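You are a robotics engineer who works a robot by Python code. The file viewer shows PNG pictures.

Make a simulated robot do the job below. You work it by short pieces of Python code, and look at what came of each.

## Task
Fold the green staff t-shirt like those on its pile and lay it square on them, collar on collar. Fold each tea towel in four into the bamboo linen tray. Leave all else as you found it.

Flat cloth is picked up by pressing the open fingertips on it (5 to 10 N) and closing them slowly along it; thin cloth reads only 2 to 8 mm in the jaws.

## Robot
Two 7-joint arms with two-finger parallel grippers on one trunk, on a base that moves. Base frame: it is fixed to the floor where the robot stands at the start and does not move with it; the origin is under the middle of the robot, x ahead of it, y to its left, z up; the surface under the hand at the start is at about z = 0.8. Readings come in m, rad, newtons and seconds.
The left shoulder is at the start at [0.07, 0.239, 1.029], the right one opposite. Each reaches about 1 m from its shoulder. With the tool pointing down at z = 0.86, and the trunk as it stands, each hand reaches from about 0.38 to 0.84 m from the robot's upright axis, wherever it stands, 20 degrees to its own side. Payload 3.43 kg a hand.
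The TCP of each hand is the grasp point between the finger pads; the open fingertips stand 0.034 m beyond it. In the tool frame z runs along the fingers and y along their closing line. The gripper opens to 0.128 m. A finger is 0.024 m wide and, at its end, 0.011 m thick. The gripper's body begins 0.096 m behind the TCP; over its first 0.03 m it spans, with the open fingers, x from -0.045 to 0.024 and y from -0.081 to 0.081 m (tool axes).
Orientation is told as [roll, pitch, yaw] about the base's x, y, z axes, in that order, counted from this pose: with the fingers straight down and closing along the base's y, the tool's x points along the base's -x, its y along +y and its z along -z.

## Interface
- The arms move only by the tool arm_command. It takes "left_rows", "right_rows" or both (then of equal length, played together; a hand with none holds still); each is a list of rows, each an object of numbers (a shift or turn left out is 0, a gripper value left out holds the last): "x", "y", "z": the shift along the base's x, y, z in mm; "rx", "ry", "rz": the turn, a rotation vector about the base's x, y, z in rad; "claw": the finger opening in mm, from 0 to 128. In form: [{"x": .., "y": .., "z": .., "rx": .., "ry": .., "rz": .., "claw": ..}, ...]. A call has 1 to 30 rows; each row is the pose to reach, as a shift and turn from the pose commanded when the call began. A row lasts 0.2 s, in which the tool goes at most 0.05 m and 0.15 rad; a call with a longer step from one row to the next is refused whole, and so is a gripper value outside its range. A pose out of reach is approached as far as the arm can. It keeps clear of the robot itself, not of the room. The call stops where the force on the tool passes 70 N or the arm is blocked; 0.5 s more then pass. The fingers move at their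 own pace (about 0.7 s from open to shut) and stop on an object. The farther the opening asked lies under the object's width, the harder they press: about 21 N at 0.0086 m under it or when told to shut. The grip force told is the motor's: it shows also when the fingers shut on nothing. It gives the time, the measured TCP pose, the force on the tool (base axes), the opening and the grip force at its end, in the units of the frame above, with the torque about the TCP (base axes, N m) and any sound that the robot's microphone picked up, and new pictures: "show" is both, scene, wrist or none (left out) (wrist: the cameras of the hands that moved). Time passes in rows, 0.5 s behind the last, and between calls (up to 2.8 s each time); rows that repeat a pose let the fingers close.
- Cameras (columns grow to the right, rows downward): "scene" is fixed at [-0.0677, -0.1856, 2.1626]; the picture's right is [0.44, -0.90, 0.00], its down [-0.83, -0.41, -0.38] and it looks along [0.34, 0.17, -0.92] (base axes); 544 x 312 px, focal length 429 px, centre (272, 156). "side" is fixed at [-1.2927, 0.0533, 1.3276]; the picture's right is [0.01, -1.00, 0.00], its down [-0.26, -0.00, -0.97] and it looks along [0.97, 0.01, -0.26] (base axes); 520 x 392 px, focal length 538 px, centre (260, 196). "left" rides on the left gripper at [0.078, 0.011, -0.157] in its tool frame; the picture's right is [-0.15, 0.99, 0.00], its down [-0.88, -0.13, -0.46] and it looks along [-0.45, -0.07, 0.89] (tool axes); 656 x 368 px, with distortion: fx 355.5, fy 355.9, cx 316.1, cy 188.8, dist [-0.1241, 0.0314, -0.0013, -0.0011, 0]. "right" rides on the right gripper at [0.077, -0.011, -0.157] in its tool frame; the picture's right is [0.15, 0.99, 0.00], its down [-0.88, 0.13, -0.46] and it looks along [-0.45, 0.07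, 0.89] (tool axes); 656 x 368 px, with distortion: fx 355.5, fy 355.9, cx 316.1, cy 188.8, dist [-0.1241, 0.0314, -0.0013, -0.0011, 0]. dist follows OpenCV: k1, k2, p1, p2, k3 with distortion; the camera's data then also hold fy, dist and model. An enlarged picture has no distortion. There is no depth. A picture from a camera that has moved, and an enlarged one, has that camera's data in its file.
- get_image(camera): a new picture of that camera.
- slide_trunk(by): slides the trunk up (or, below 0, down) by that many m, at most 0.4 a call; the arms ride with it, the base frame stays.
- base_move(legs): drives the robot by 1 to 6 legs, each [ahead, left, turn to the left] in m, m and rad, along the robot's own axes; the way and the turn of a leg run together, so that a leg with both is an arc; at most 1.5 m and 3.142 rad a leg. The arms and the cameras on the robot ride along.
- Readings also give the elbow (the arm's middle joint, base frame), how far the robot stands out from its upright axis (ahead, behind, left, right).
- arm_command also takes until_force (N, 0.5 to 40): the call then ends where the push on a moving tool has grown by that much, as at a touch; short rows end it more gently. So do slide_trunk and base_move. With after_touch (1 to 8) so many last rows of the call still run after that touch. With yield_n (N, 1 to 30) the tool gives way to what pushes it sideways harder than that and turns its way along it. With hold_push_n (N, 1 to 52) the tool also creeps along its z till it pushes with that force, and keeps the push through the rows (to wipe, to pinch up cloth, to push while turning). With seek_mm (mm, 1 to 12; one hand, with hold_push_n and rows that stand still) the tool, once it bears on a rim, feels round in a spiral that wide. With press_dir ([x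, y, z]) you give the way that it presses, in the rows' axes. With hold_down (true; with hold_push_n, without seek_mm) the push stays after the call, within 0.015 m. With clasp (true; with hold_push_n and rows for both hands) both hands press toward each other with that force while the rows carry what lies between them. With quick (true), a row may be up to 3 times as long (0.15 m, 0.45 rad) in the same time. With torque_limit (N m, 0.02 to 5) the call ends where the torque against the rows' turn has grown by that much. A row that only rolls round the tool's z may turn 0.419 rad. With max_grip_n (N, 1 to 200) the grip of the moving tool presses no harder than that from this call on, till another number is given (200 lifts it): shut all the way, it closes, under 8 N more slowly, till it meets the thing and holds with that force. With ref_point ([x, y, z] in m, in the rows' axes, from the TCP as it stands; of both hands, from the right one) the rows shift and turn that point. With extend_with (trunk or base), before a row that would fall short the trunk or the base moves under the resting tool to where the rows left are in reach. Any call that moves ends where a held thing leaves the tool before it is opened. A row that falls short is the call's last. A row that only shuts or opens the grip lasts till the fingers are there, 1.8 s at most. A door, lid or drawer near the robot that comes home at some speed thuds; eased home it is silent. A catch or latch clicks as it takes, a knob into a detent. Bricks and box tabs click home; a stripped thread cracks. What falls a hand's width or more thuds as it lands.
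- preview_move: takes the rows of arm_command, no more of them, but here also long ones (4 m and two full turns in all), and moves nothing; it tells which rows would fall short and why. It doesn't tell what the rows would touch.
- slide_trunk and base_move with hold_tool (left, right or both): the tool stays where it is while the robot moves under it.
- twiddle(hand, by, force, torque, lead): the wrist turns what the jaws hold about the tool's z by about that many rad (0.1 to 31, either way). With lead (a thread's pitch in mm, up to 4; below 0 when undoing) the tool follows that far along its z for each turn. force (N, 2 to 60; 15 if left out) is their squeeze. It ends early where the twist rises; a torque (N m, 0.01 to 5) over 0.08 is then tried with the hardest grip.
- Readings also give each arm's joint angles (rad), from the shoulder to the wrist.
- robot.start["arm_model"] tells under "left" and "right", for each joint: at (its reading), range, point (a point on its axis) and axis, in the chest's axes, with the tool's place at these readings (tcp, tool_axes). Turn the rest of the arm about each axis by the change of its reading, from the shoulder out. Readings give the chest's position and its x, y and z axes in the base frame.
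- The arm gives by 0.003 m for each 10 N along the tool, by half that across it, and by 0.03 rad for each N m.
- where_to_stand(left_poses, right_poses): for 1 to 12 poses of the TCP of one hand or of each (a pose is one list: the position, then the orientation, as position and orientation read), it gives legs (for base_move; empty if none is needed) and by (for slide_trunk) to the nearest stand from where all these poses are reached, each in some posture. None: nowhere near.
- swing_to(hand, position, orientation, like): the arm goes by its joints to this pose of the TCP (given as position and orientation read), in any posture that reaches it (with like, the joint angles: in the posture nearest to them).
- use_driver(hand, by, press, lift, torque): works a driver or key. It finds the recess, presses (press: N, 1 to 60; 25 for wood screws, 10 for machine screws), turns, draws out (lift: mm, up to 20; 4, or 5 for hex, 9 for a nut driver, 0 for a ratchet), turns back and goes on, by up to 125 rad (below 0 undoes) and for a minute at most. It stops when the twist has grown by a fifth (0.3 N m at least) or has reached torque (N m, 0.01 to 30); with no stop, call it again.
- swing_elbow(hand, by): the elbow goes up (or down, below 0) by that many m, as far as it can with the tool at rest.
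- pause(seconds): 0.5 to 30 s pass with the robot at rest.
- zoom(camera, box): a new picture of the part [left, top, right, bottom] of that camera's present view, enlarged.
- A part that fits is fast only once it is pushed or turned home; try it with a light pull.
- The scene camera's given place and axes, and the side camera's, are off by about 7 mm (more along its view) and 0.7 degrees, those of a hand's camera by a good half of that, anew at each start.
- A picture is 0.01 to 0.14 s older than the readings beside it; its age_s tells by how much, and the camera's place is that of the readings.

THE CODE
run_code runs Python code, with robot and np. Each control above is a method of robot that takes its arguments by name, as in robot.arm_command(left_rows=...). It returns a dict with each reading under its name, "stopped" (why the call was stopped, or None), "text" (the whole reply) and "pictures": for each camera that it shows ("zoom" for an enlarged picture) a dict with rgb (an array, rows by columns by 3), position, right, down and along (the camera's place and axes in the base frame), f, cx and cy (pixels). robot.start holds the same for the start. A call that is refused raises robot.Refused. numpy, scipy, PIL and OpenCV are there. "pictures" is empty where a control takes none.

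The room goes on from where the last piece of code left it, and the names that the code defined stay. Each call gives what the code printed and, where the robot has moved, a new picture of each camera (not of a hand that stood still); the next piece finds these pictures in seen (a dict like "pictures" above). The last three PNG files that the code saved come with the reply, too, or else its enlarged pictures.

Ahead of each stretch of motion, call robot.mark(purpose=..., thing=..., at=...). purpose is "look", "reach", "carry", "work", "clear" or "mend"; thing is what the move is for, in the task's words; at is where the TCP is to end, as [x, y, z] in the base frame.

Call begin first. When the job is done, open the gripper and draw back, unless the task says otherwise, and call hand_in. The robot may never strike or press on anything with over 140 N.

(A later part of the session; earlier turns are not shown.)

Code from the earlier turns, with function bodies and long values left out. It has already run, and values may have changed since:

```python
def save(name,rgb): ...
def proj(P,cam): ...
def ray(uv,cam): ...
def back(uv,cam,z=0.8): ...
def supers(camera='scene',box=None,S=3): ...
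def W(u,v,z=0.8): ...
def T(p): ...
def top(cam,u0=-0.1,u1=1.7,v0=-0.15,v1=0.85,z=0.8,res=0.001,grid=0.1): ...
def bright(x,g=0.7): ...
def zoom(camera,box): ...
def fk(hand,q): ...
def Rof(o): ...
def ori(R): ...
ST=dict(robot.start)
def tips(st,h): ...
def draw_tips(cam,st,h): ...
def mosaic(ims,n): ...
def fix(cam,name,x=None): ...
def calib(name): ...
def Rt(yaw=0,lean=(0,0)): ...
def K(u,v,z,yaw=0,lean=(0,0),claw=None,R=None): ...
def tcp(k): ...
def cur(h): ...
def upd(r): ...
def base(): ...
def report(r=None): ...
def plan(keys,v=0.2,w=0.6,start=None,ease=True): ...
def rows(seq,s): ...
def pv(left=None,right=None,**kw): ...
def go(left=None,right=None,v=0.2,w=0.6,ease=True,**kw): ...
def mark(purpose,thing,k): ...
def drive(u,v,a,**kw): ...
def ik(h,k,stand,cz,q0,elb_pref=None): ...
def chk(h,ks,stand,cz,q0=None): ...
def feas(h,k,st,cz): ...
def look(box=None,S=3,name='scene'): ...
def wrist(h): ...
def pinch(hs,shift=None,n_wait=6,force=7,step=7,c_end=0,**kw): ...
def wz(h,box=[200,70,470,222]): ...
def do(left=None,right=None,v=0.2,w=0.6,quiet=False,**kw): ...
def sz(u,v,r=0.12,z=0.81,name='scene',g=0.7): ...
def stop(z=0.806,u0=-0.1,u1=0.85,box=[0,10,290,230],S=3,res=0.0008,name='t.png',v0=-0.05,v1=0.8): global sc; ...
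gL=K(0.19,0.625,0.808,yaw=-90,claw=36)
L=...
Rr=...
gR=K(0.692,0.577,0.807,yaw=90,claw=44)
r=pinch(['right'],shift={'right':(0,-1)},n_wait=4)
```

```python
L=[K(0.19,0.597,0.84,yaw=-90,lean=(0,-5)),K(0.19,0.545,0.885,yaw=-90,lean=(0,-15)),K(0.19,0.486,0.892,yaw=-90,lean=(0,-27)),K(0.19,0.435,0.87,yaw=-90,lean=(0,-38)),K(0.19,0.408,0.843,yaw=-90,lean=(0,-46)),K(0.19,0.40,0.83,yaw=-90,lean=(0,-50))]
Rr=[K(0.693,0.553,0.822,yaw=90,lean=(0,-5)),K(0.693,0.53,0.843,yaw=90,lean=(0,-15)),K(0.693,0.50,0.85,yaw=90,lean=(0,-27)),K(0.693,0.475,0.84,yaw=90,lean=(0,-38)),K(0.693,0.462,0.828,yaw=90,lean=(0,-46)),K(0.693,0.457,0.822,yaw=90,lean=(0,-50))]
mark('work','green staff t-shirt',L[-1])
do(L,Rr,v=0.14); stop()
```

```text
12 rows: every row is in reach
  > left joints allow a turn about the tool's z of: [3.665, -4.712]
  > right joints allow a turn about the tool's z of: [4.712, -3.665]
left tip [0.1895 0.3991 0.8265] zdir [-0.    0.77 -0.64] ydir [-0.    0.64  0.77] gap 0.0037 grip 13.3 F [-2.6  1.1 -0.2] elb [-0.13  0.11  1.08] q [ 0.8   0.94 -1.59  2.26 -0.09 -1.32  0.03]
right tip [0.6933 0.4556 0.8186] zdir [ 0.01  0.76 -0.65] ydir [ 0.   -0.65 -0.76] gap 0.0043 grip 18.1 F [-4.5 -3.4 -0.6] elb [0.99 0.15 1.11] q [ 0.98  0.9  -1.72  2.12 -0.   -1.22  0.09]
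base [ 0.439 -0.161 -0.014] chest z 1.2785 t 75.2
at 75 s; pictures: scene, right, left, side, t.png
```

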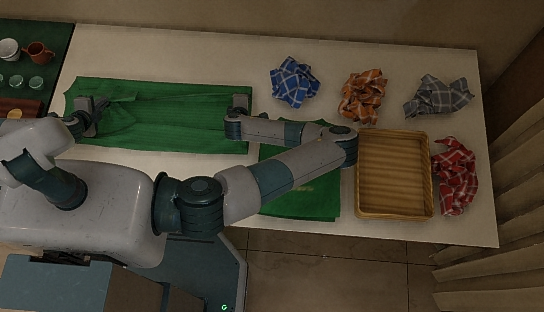

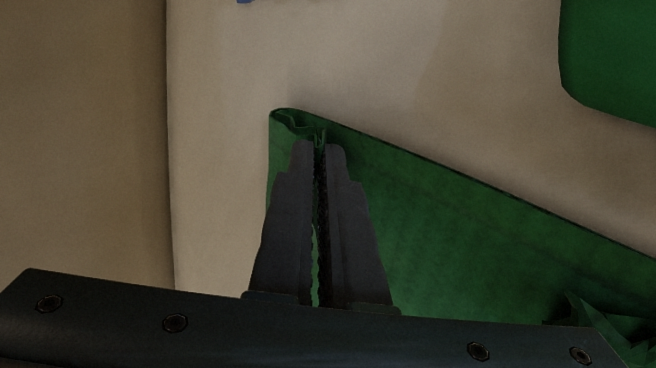

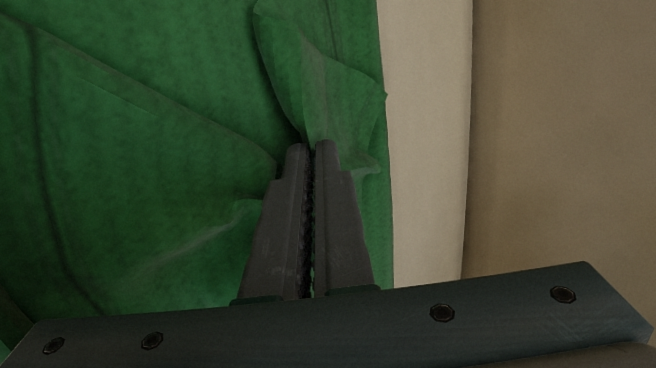

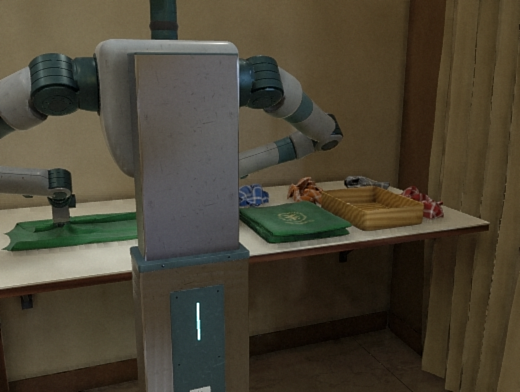

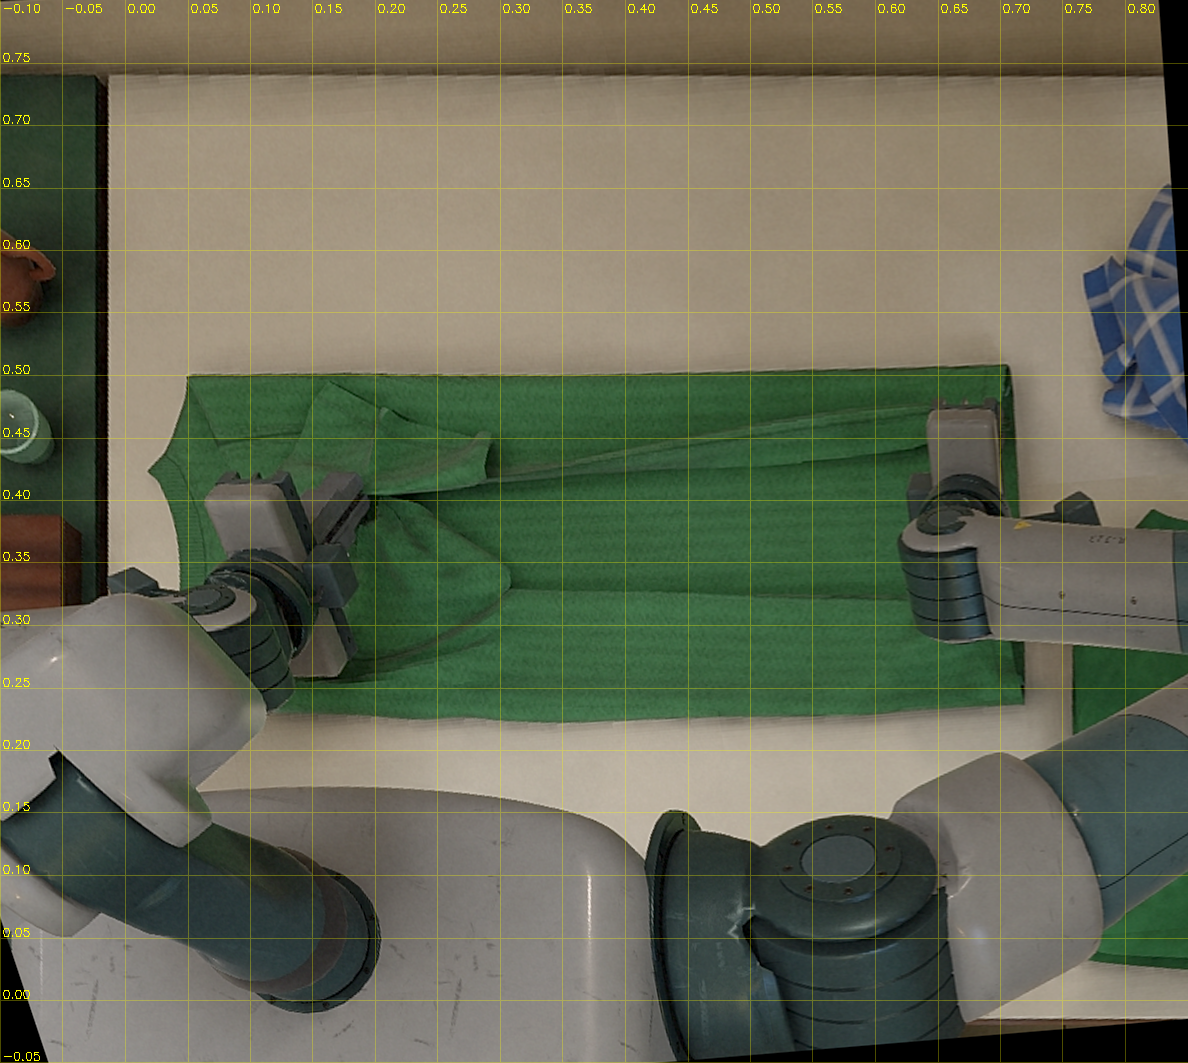

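```python
ln=(0,-50)
L=[K(0.19,0.385,0.83,yaw=-90,lean=ln),K(0.19,0.376,0.824,yaw=-90,lean=ln)]
Rr=[K(0.693,0.447,0.822,yaw=90,lean=ln),K(0.693,0.44,0.818,yaw=90,lean=ln)]
mark('work','green staff t-shirt',L[-1])
do(L,Rr,v=0.06,quiet=True)
L=[K(0.19,0.374,0.827,yaw=-90,lean=ln,claw=22)|{'t':0.5},K(0.19,0.345,0.85,yaw=-90,lean=ln,claw=24),K(0.2,0.34,0.93,yaw=-70,lean=(0,-20),claw=40),K(0.22,0.36,0.96,yaw=-50,claw=44)]
Rr=[K(0.693,0.438,0.821,yaw=90,lean=ln,claw=22)|{'t':0.5},K(0.693,0.408,0.845,yaw=90,lean=ln,claw=24),K(0.685,0.36,0.90,yaw=60,lean=(0,-20),claw=40),K(0.67,0.30,0.93,yaw=20,claw=44)]
mark('clear','green staff t-shirt',L[-1])
do(L,Rr,v=0.15,w=0.7); stop()
```

```text
4 rows: every row is in reach
16 rows: every row is in reach
  > left joints allow a turn about the tool's z of: [3.316, -2.618]
  > right joints allow a turn about the tool's z of: [2.094, -4.014]
left tip [0.2195 0.3602 0.9601] zdir [-0.   -0.01 -1.  ] ydir [-0.64  0.77 -0.  ] gap 0.0439 grip 0.1 F [-0.6 -0.4 -0.8] elb [-0.08  0.22  1.17] q [ 1.21  0.78 -1.23  2.08  1.39 -1.77  0.36]
right tip [0.6706 0.2993 0.93  ] zdir [ 0.  0. -1.] ydir [-0.94 -0.34 -0.  ] gap 0.0443 grip 0.0 F [-0.8 -0.2  0.3] elb [0.99 0.19 1.17] q [ 1.17  0.88 -1.32  2.27  1.34 -1.69  1.  ]
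base [ 0.439 -0.161 -0.014] chest z 1.2779 t 80.9
at 81 s; pictures: scene, right, left, side, t.png
```

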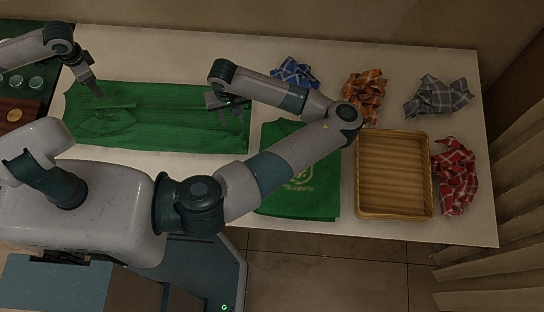

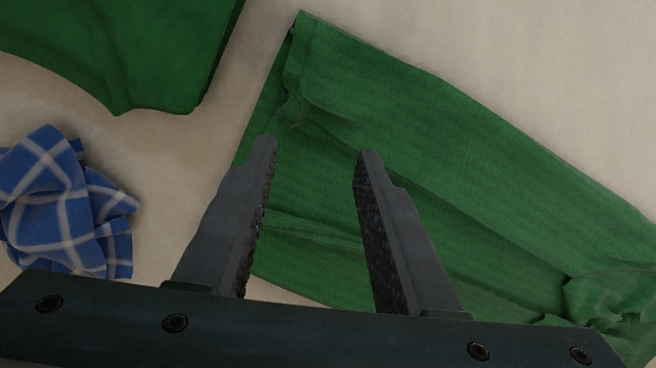

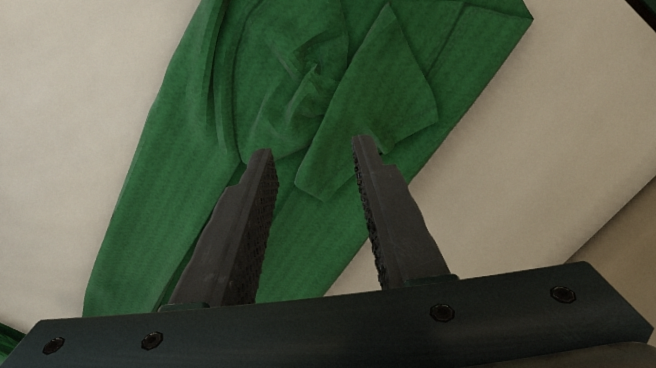

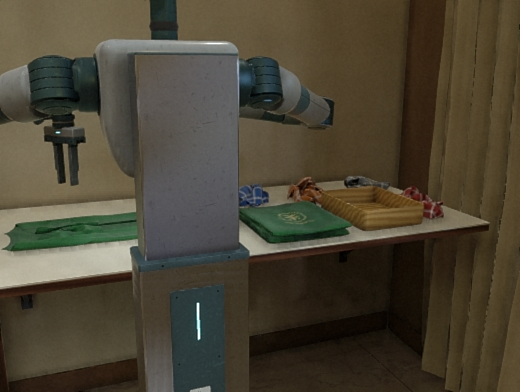

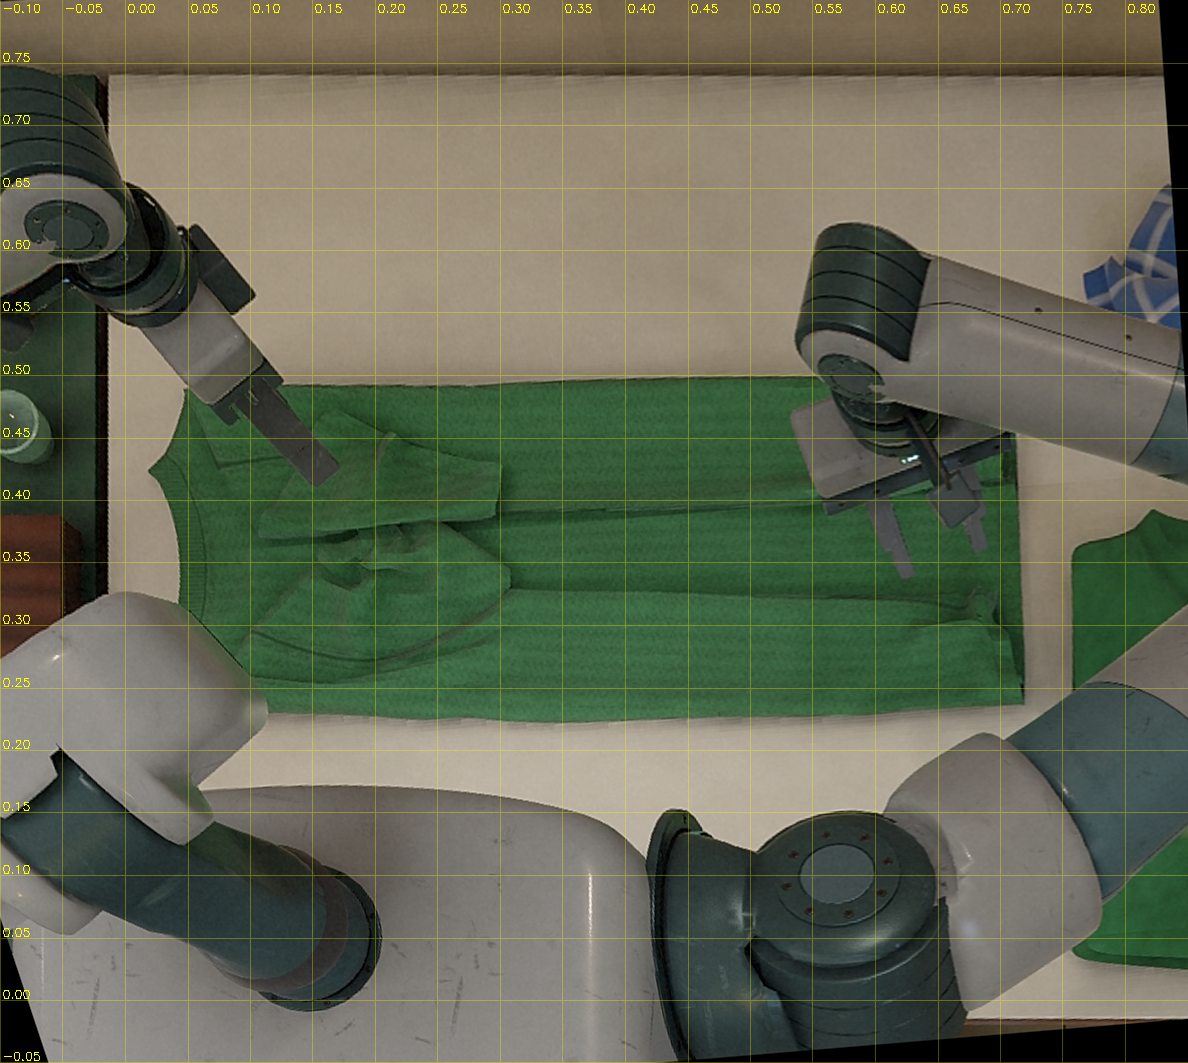

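```python
gL=K(0.672,0.466,0.83,claw=46); gR=K(0.678,0.268,0.83,claw=46)
chk('left',[gL,K(0.45,0.466,0.97,lean=(-20,0))],(0.56,-0.19,0),1.278); chk('right',[gR,K(0.45,0.266,0.97,lean=(-20,0))],(0.56,-0.19,0),1.278)
chk('left',[K(0.09,0.46,0.835,lean=(-42,0)),K(0.36,0.46,0.8)],(0.2,-0.19,0),1.278); chk('right',[K(0.09,0.26,0.835,lean=(-42,0)),K(0.36,0.26,0.8)],(0.2,-0.19,0),1.278)
mark('reach','green staff t-shirt',gL)
r=drive(0.56,-0.19,0)
do([K(0.6,0.45,0.9,yaw=-10,claw=46),gL],[K(0.70,0.268,0.885,yaw=5,claw=46),gR],v=0.2)
save('a.png',mosaic([top(wrist('left'),0.55,0.8,0.36,0.58,res=0.0004,grid=0.02,z=0.808),top(wrist('right'),0.55,0.8,0.16,0.38,res=0.0004,grid=0.02,z=0.808)],2))
```

```text
left [0.67 0.47 0.83] err 0.000 0.000 q [ 1.16 -0.1  -1.34  0.97  1.09 -1.56  1.03] elbow [0.4  0.27 1.12]
left [0.45 0.47 0.97] err 0.000 0.000 q [ 1.14  0.53 -1.02  1.56  1.41 -1.6   0.9 ] elbow [0.13 0.23 1.14]
right [0.68 0.27 0.83] err 0.000 0.000 q [ 1.    0.58 -1.39  2.09  1.09 -1.68  1.44] elbow [1.01 0.2  1.08]
right [0.45 0.27 0.97] err 0.000 0.000 q [ 1.41 -0.18 -1.56  1.56  1.48 -1.96  1.74] elbow [0.7  0.29 1.21]
left [0.09 0.46 0.84] err 0.000 0.000 q [ 0.84  0.6  -0.97  1.38  1.62 -1.2   0.47] elbow [-0.26  0.17  1.05]
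left [0.36 0.46 0.8 ] err 0.000 0.000 q [ 1.16 -0.24 -1.41  0.76  1.12 -1.46  0.99] elbow [0.1  0.25 1.12]
right [0.09 0.26 0.84] err 0.013 0.093 q [ 1.23 -0.35 -1.85  1.19  1.36 -1.96  1.62] elbow [0.26 0.24 1.14]
right [0.36 0.26 0.8 ] err 0.000 0.000 q [ 1.18  0.68 -1.71  2.1   1.11 -1.41  1.48] elbow [0.69 0.2  1.14]
11 rows: every row is in reach
  > left joints allow a turn about the tool's z of: [4.014, -2.269]
  > right joints allow a turn about the tool's z of: [1.745, -4.712]
left tip [0.6724 0.466  0.8297] zdir [-0. -0. -1.] ydir [-1.  0. -0.] gap 0.0469 grip 0.1 F [-0.4  0.3  0.4] elb [0.39 0.28 1.12] q [ 1.18 -0.09 -1.37  1.01  1.12 -1.55  1.07]
right tip [0.6789 0.2677 0.8294] zdir [ 0.  0. -1.] ydir [-1.  0. -0.] gap 0.0443 grip 0.1 F [ 0.2 -0.2  0.1] elb [1.01 0.2  1.08] q [ 1.    0.59 -1.41  2.13  1.08 -1.68  1.48]
base [ 0.56  -0.189  0.215] chest z 1.2779 t 86.3
at 86 s; pictures: scene, right, left, side, a.png
```

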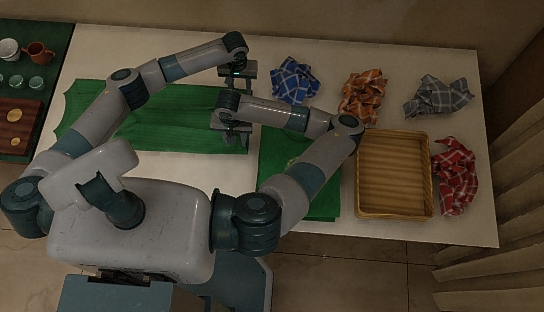

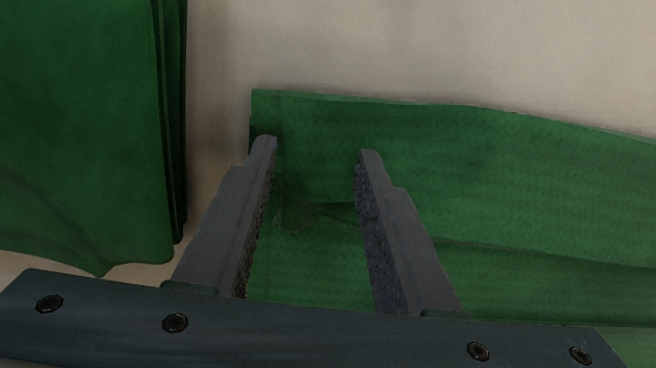

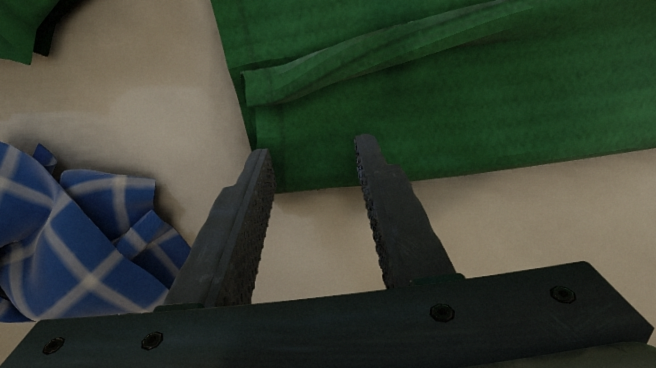

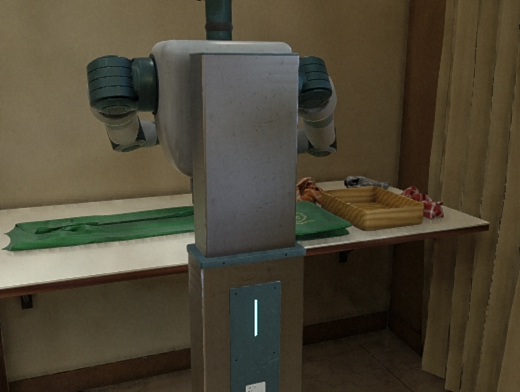

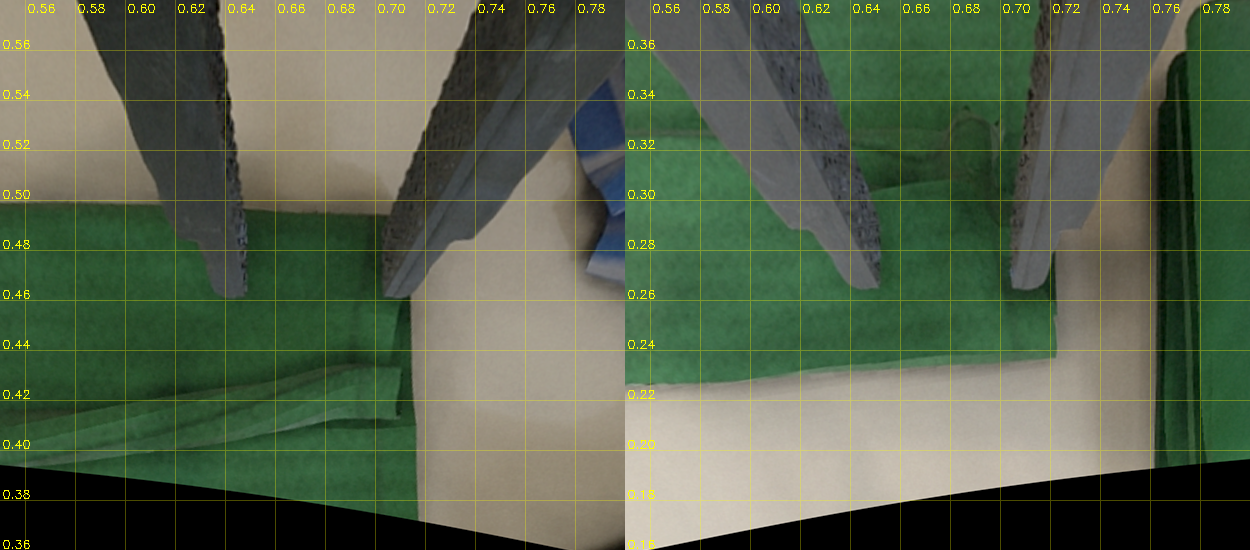

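```python
gL=K(0.676,0.467,0.812,claw=48); gR=K(0.684,0.264,0.812,claw=48)
mark('reach','green staff t-shirt',gL)
do([gL],[gR],v=0.08,quiet=True,ease=False)
r=pinch(['left','right'],shift={'left':(-1,0),'right':(-1,0)},n_wait=5,force=8); report(r)
assert min(ST['left_finger_gap'],ST['right_finger_gap'])>0.002
L=[K(0.645,0.467,0.84,lean=(-3,0)),K(0.60,0.466,0.91,lean=(-10,0)),K(0.555,0.465,0.965,lean=(-15,0))]
Rr=[K(0.653,0.264,0.84,lean=(-3,0)),K(0.606,0.263,0.91,lean=(-10,0)),K(0.56,0.262,0.965,lean=(-15,0))]
mark('work','green staff t-shirt',L[-1])
do(L,Rr,v=0.15)
save('a.png',mosaic([bright(sz(0.6,0.36,0.25,z=0.88)['rgb']),wz('left',[100,0,556,256]),wz('right',[100,0,556,256])],2))
```

```text
3 rows: every row is in reach
  > left joints allow a turn about the tool's z of: [4.014, -2.269]
  > right joints allow a turn about the tool's z of: [1.745, -4.887]
left tip [0.6564 0.4666 0.8043] zdir [ 0.01  0.01 -1.  ] ydir [-1.    0.   -0.01] gap 0.0088 grip 3.8 F [2.2 0.1 7.9] elb [0.38 0.27 1.11] q [ 1.14 -0.06 -1.38  1.03  1.09 -1.52  1.05]
right tip [0.6637 0.264  0.8051] zdir [-0.  0. -1.] ydir [-1.   -0.01  0.  ] gap 0.0082 grip 17.7 F [2.4 0.1 7.8] elb [0.99 0.2  1.07] q [ 0.97  0.55 -1.43  2.09  1.03 -1.66  1.47]
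base [ 0.56  -0.189  0.215] chest z 1.278 t 94.6
8 rows: every row is in reach
  > left joints allow a turn about the tool's z of: [4.014, -2.094]
  > right joints allow a turn about the tool's z of: [1.222, -4.712]
left tip [0.5534 0.4651 0.9604] zdir [ 0.25 -0.01 -0.97] ydir [-0.97 -0.   -0.25] gap 0.0083 grip 3.8 F [-0.3 -0.1  0. ] elb [0.22 0.28 1.14] q [ 1.21  0.31 -1.14  1.51  1.32 -1.63  1.09]
right tip [0.5585 0.2621 0.9623] zdir [ 0.26 -0.01 -0.97] ydir [-0.97  0.01 -0.26] gap 0.0079 grip 16.9 F [-0.5 -0.8 -0.5] elb [0.82 0.31 1.26] q [ 1.53  0.14 -1.68  1.96  1.56 -1.73  1.84]
base [ 0.56  -0.189  0.215] chest z 1.2771 t 97.5
at 98 s; pictures: scene, right, left, side, a.png
```

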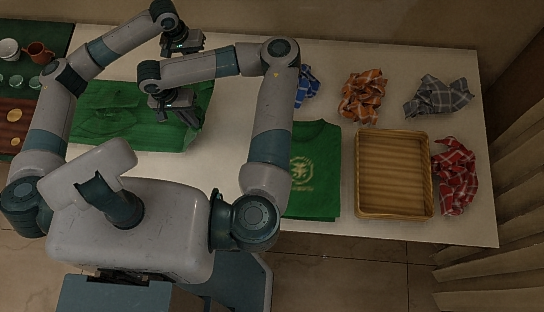

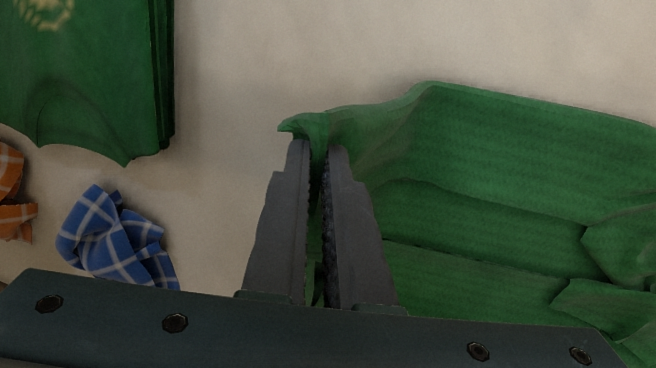

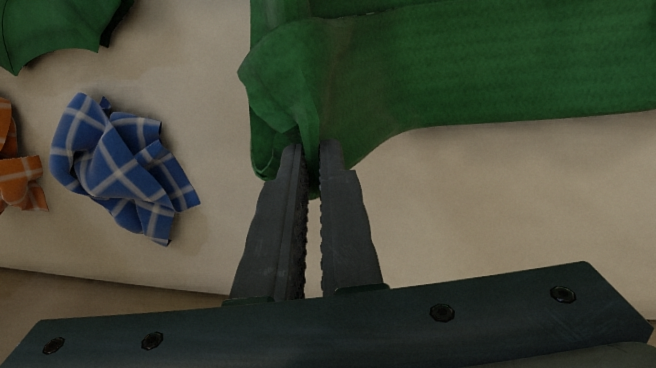

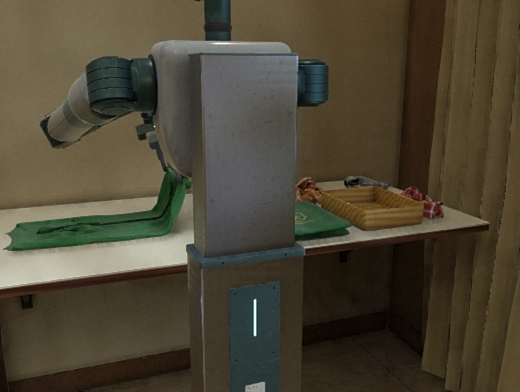

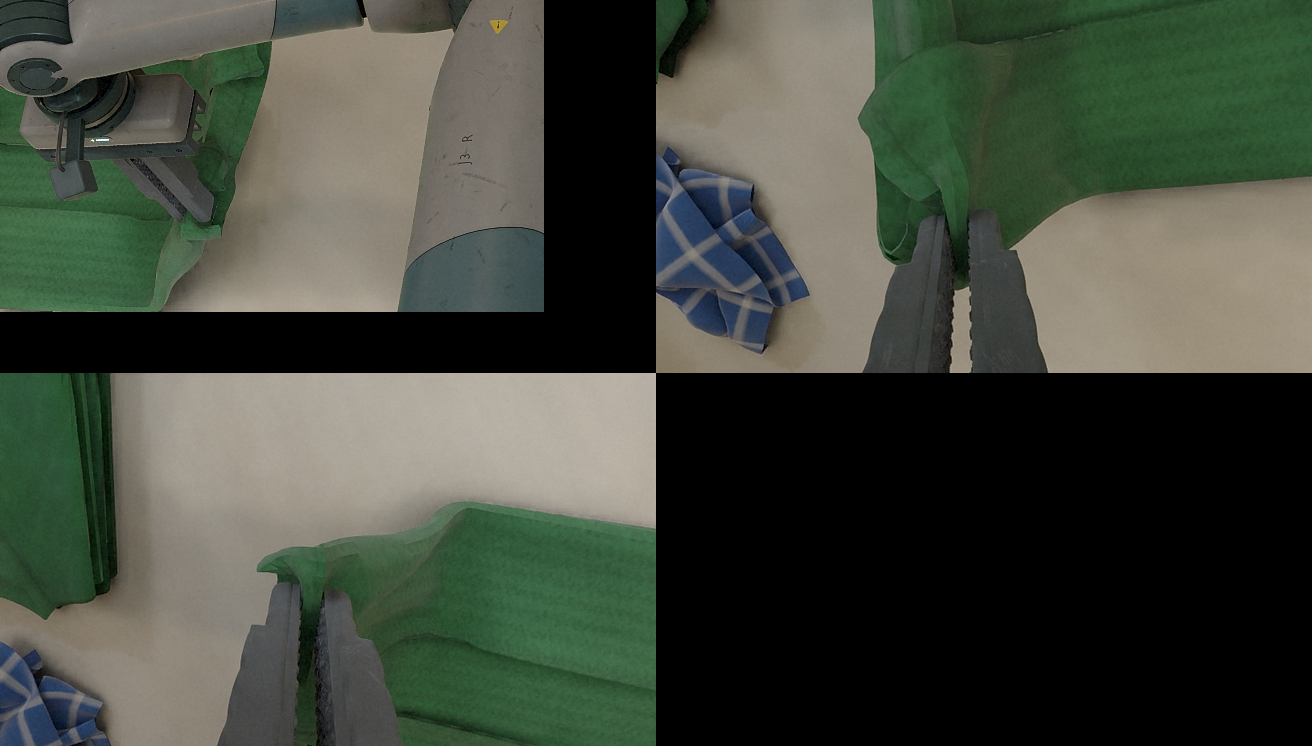

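```python
chk('right',[K(0.12,0.25,0.84,lean=(-42,0))],(0.2,-0.19,0),1.278)
mark('work','green staff t-shirt',K(0.13,0.458,0.84,lean=(-42,0)))
r=drive(0.2,-0.195,0); report(r)
L=[K(0.165,0.457,0.915,lean=(-27,0)),K(0.142,0.456,0.865,lean=(-38,0)),K(0.135,0.456,0.845,lean=(-42,0))]
Rr=[K(0.17,0.254,0.915,lean=(-27,0)),K(0.147,0.253,0.865,lean=(-38,0)),K(0.14,0.253,0.845,lean=(-42,0))]
do(L,Rr,v=0.12); stop()
```

```text
right [0.12 0.25 0.84] err 0.003 0.022 q [ 1.28 -0.35 -1.93  1.24  1.46 -1.96  1.67] elbow [0.27 0.25 1.16]
left tip [0.1956 0.4598 0.9602] zdir [ 0.26 -0.01 -0.97] ydir [-0.97  0.   -0.26] gap 0.0083 grip 3.6 F [-0.3  0.2 -0.2] elb [-0.14  0.27  1.14] q [ 1.21  0.31 -1.13  1.51  1.32 -1.63  1.08]
right tip [0.2002 0.2565 0.9622] zdir [ 0.26 -0.01 -0.97] ydir [-0.97  0.01 -0.26] gap 0.0079 grip 17.1 F [ 0.1 -0.9 -0.5] elb [0.46 0.31 1.26] q [ 1.53  0.14 -1.68  1.96  1.56 -1.73  1.84]
base [ 0.201 -0.193 -0.014] chest z 1.2771 t 100.3
8 rows: every row is in reach
  > left joints allow a turn about the tool's z of: [3.491, -2.443]
  > right joints allow a turn about the tool's z of: [1.222, -4.712]
left tip [0.1357 0.456  0.8452] zdir [ 0.67  0.   -0.74] ydir [-0.74  0.   -0.67] gap 0.0083 grip 3.6 F [ 0.3 -0.   0.9] elb [-0.23  0.17  1.03] q [ 0.83  0.53 -0.92  1.46  1.51 -1.23  0.6 ]
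right tip [0.141  0.2531 0.8454] zdir [ 0.67  0.   -0.74] ydir [-0.74 -0.   -0.67] gap 0.0074 grip 16.2 F [-1.3 -2.5  0.6] elb [0.26 0.26 1.2 ] q [ 1.42 -0.35 -2.07  1.33  1.63 -1.83  1.71]
base [ 0.201 -0.193 -0.014] chest z 1.2734 t 102.5
at 102 s; pictures: scene, right, left, side, t.png
```

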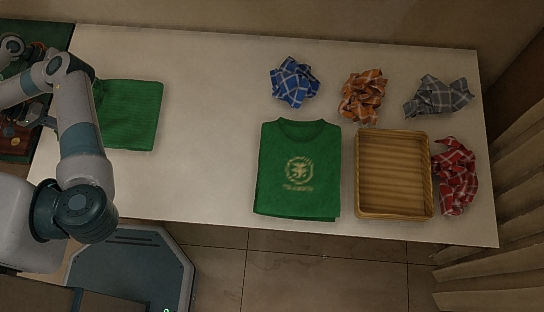

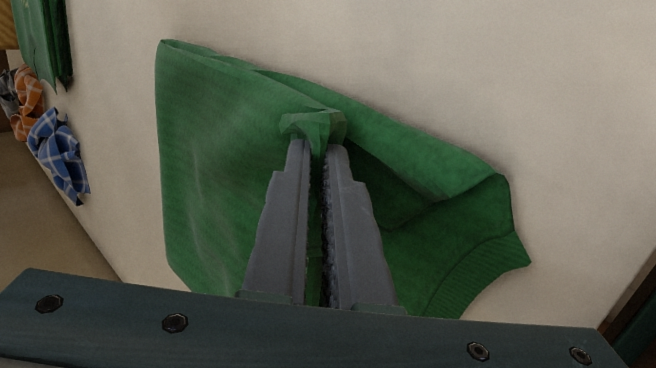

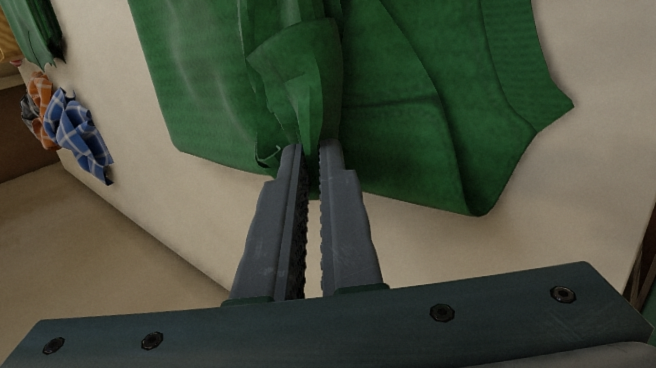

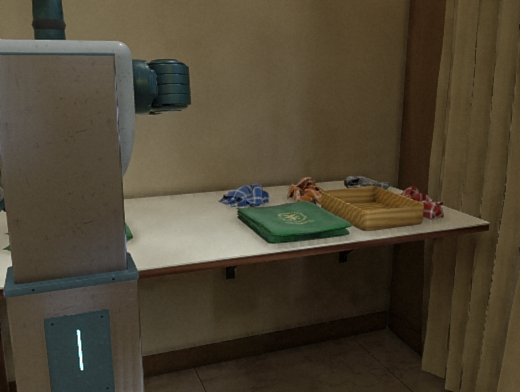

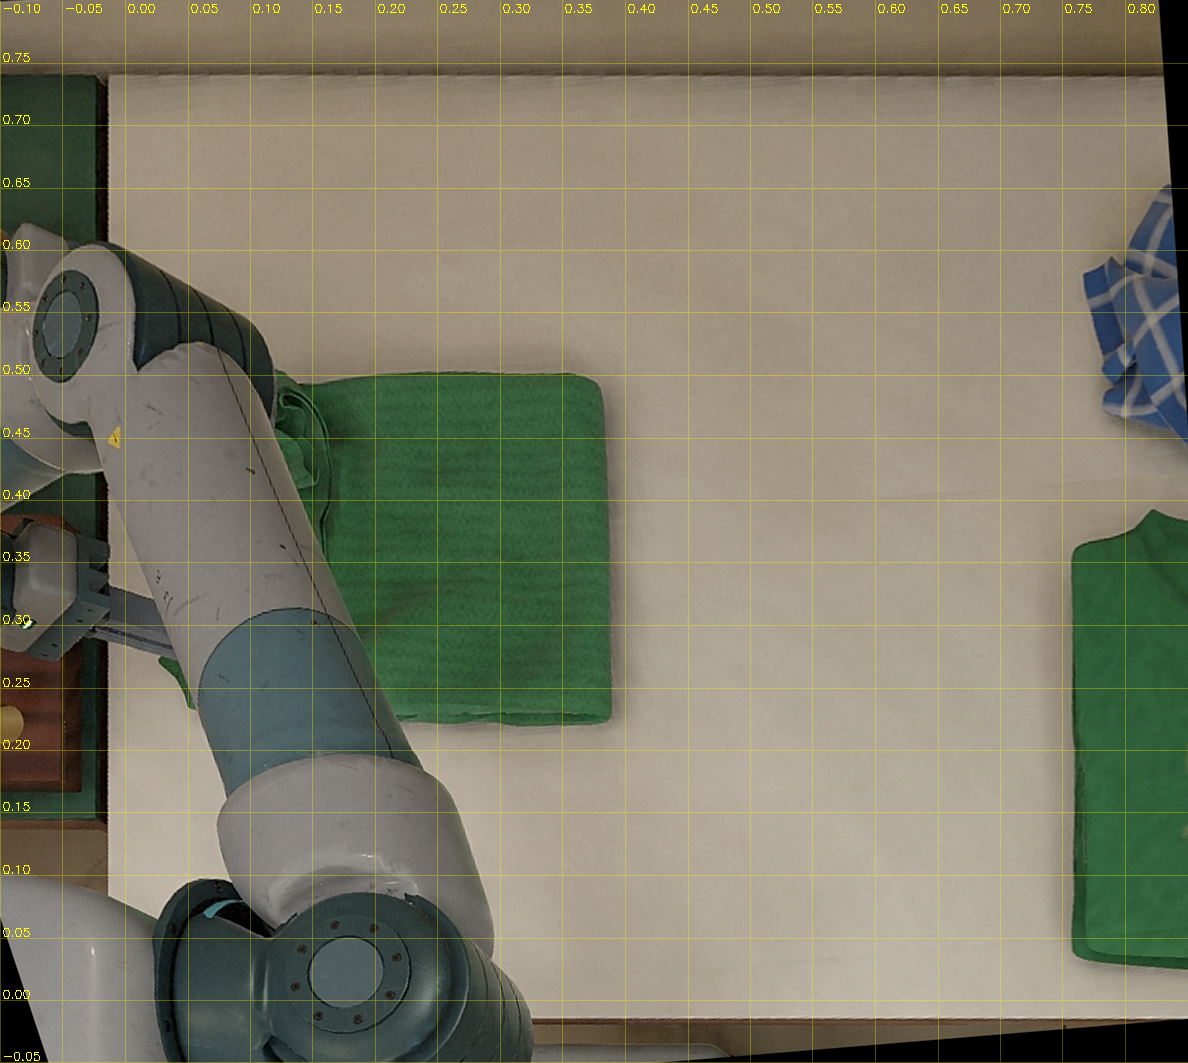

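```python
L=[K(0.11,0.455,0.843,lean=(-42,0)),K(0.10,0.455,0.83,lean=(-42,0))]
Rr=[K(0.116,0.255,0.843,lean=(-41,0)),K(0.105,0.255,0.83,lean=(-40,0))]
mark('work','green staff t-shirt',L[-1])
do(L,Rr,v=0.07)
L=[K(0.098,0.455,0.833,lean=(-42,0),claw=26)|{'t':0.5},K(0.082,0.455,0.86,lean=(-38,0),claw=28),K(0.13,0.457,0.92,lean=(-20,0),claw=44),K(0.30,0.458,0.91,lean=(-4,0),claw=56),K(0.345,0.458,0.87,claw=56)]
Rr=[K(0.103,0.255,0.833,lean=(-40,0),claw=26)|{'t':0.5},K(0.088,0.255,0.86,lean=(-36,0),claw=28),K(0.135,0.257,0.92,lean=(-20,0),claw=44),K(0.305,0.26,0.91,lean=(-4,0),claw=56),K(0.35,0.26,0.87,claw=56)]
mark('clear','green staff t-shirt',L[-1])
do(L,Rr,v=0.17); stop()
save('a.png',mosaic([bright(wrist('left')['rgb']),bright(wrist('right')['rgb']),top(wrist('left'),0.1,0.5,0.3,0.6,res=0.0006,grid=0.02,z=0.812),top(wrist('right'),0.1,0.5,0.15,0.45,res=0.0006,grid=0.02,z=0.812)],2))
```

```text
5 rows: every row is in reach
  > left joints allow a turn about the tool's z of: [3.491, -2.443]
  > right joints allow a turn about the tool's z of: [1.396, -4.538]
left tip [0.1    0.4551 0.8293] zdir [ 0.67  0.   -0.74] ydir [-0.74  0.   -0.67] gap 0.0083 grip 3.3 F [ 0.6 -0.8  0.8] elb [-0.25  0.16  1.03] q [ 0.81  0.58 -0.91  1.43  1.55 -1.22  0.52]
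right tip [0.1046 0.2548 0.8292] zdir [ 0.65  0.   -0.76] ydir [-0.76  0.   -0.65] gap 0.0076 grip 16.6 F [-0.2 -1.8  0.9] elb [0.24 0.24 1.17] q [ 1.34 -0.41 -2.02  1.18  1.55 -1.86  1.66]
base [ 0.201 -0.193 -0.014] chest z 1.2758 t 103.9
15 rows: every row is in reach
  > left joints allow a turn about the tool's z of: [4.014, -2.094]
  > right joints allow a turn about the tool's z of: [1.571, -4.712]
left tip [0.3452 0.4582 0.8714] zdir [-0. -0. -1.] ydir [-1. -0.  0.] gap 0.0553 grip 0.0 F [-1.1  0.4  0.2] elb [0.06 0.27 1.14] q [ 1.22 -0.16 -1.32  0.99  1.12 -1.62  1.09]
right tip [0.3511 0.2595 0.8703] zdir [ 0. -0. -1.] ydir [-1. -0. -0.] gap 0.0566 grip 0.1 F [ 0.4 -0.1  0.4] elb [0.68 0.23 1.21] q [ 1.41  0.66 -1.79  2.2   1.27 -1.39  1.58]
base [ 0.201 -0.193 -0.014] chest z 1.2769 t 108.3
at 108 s; pictures: scene, right, left, side, t.png, a.png
```

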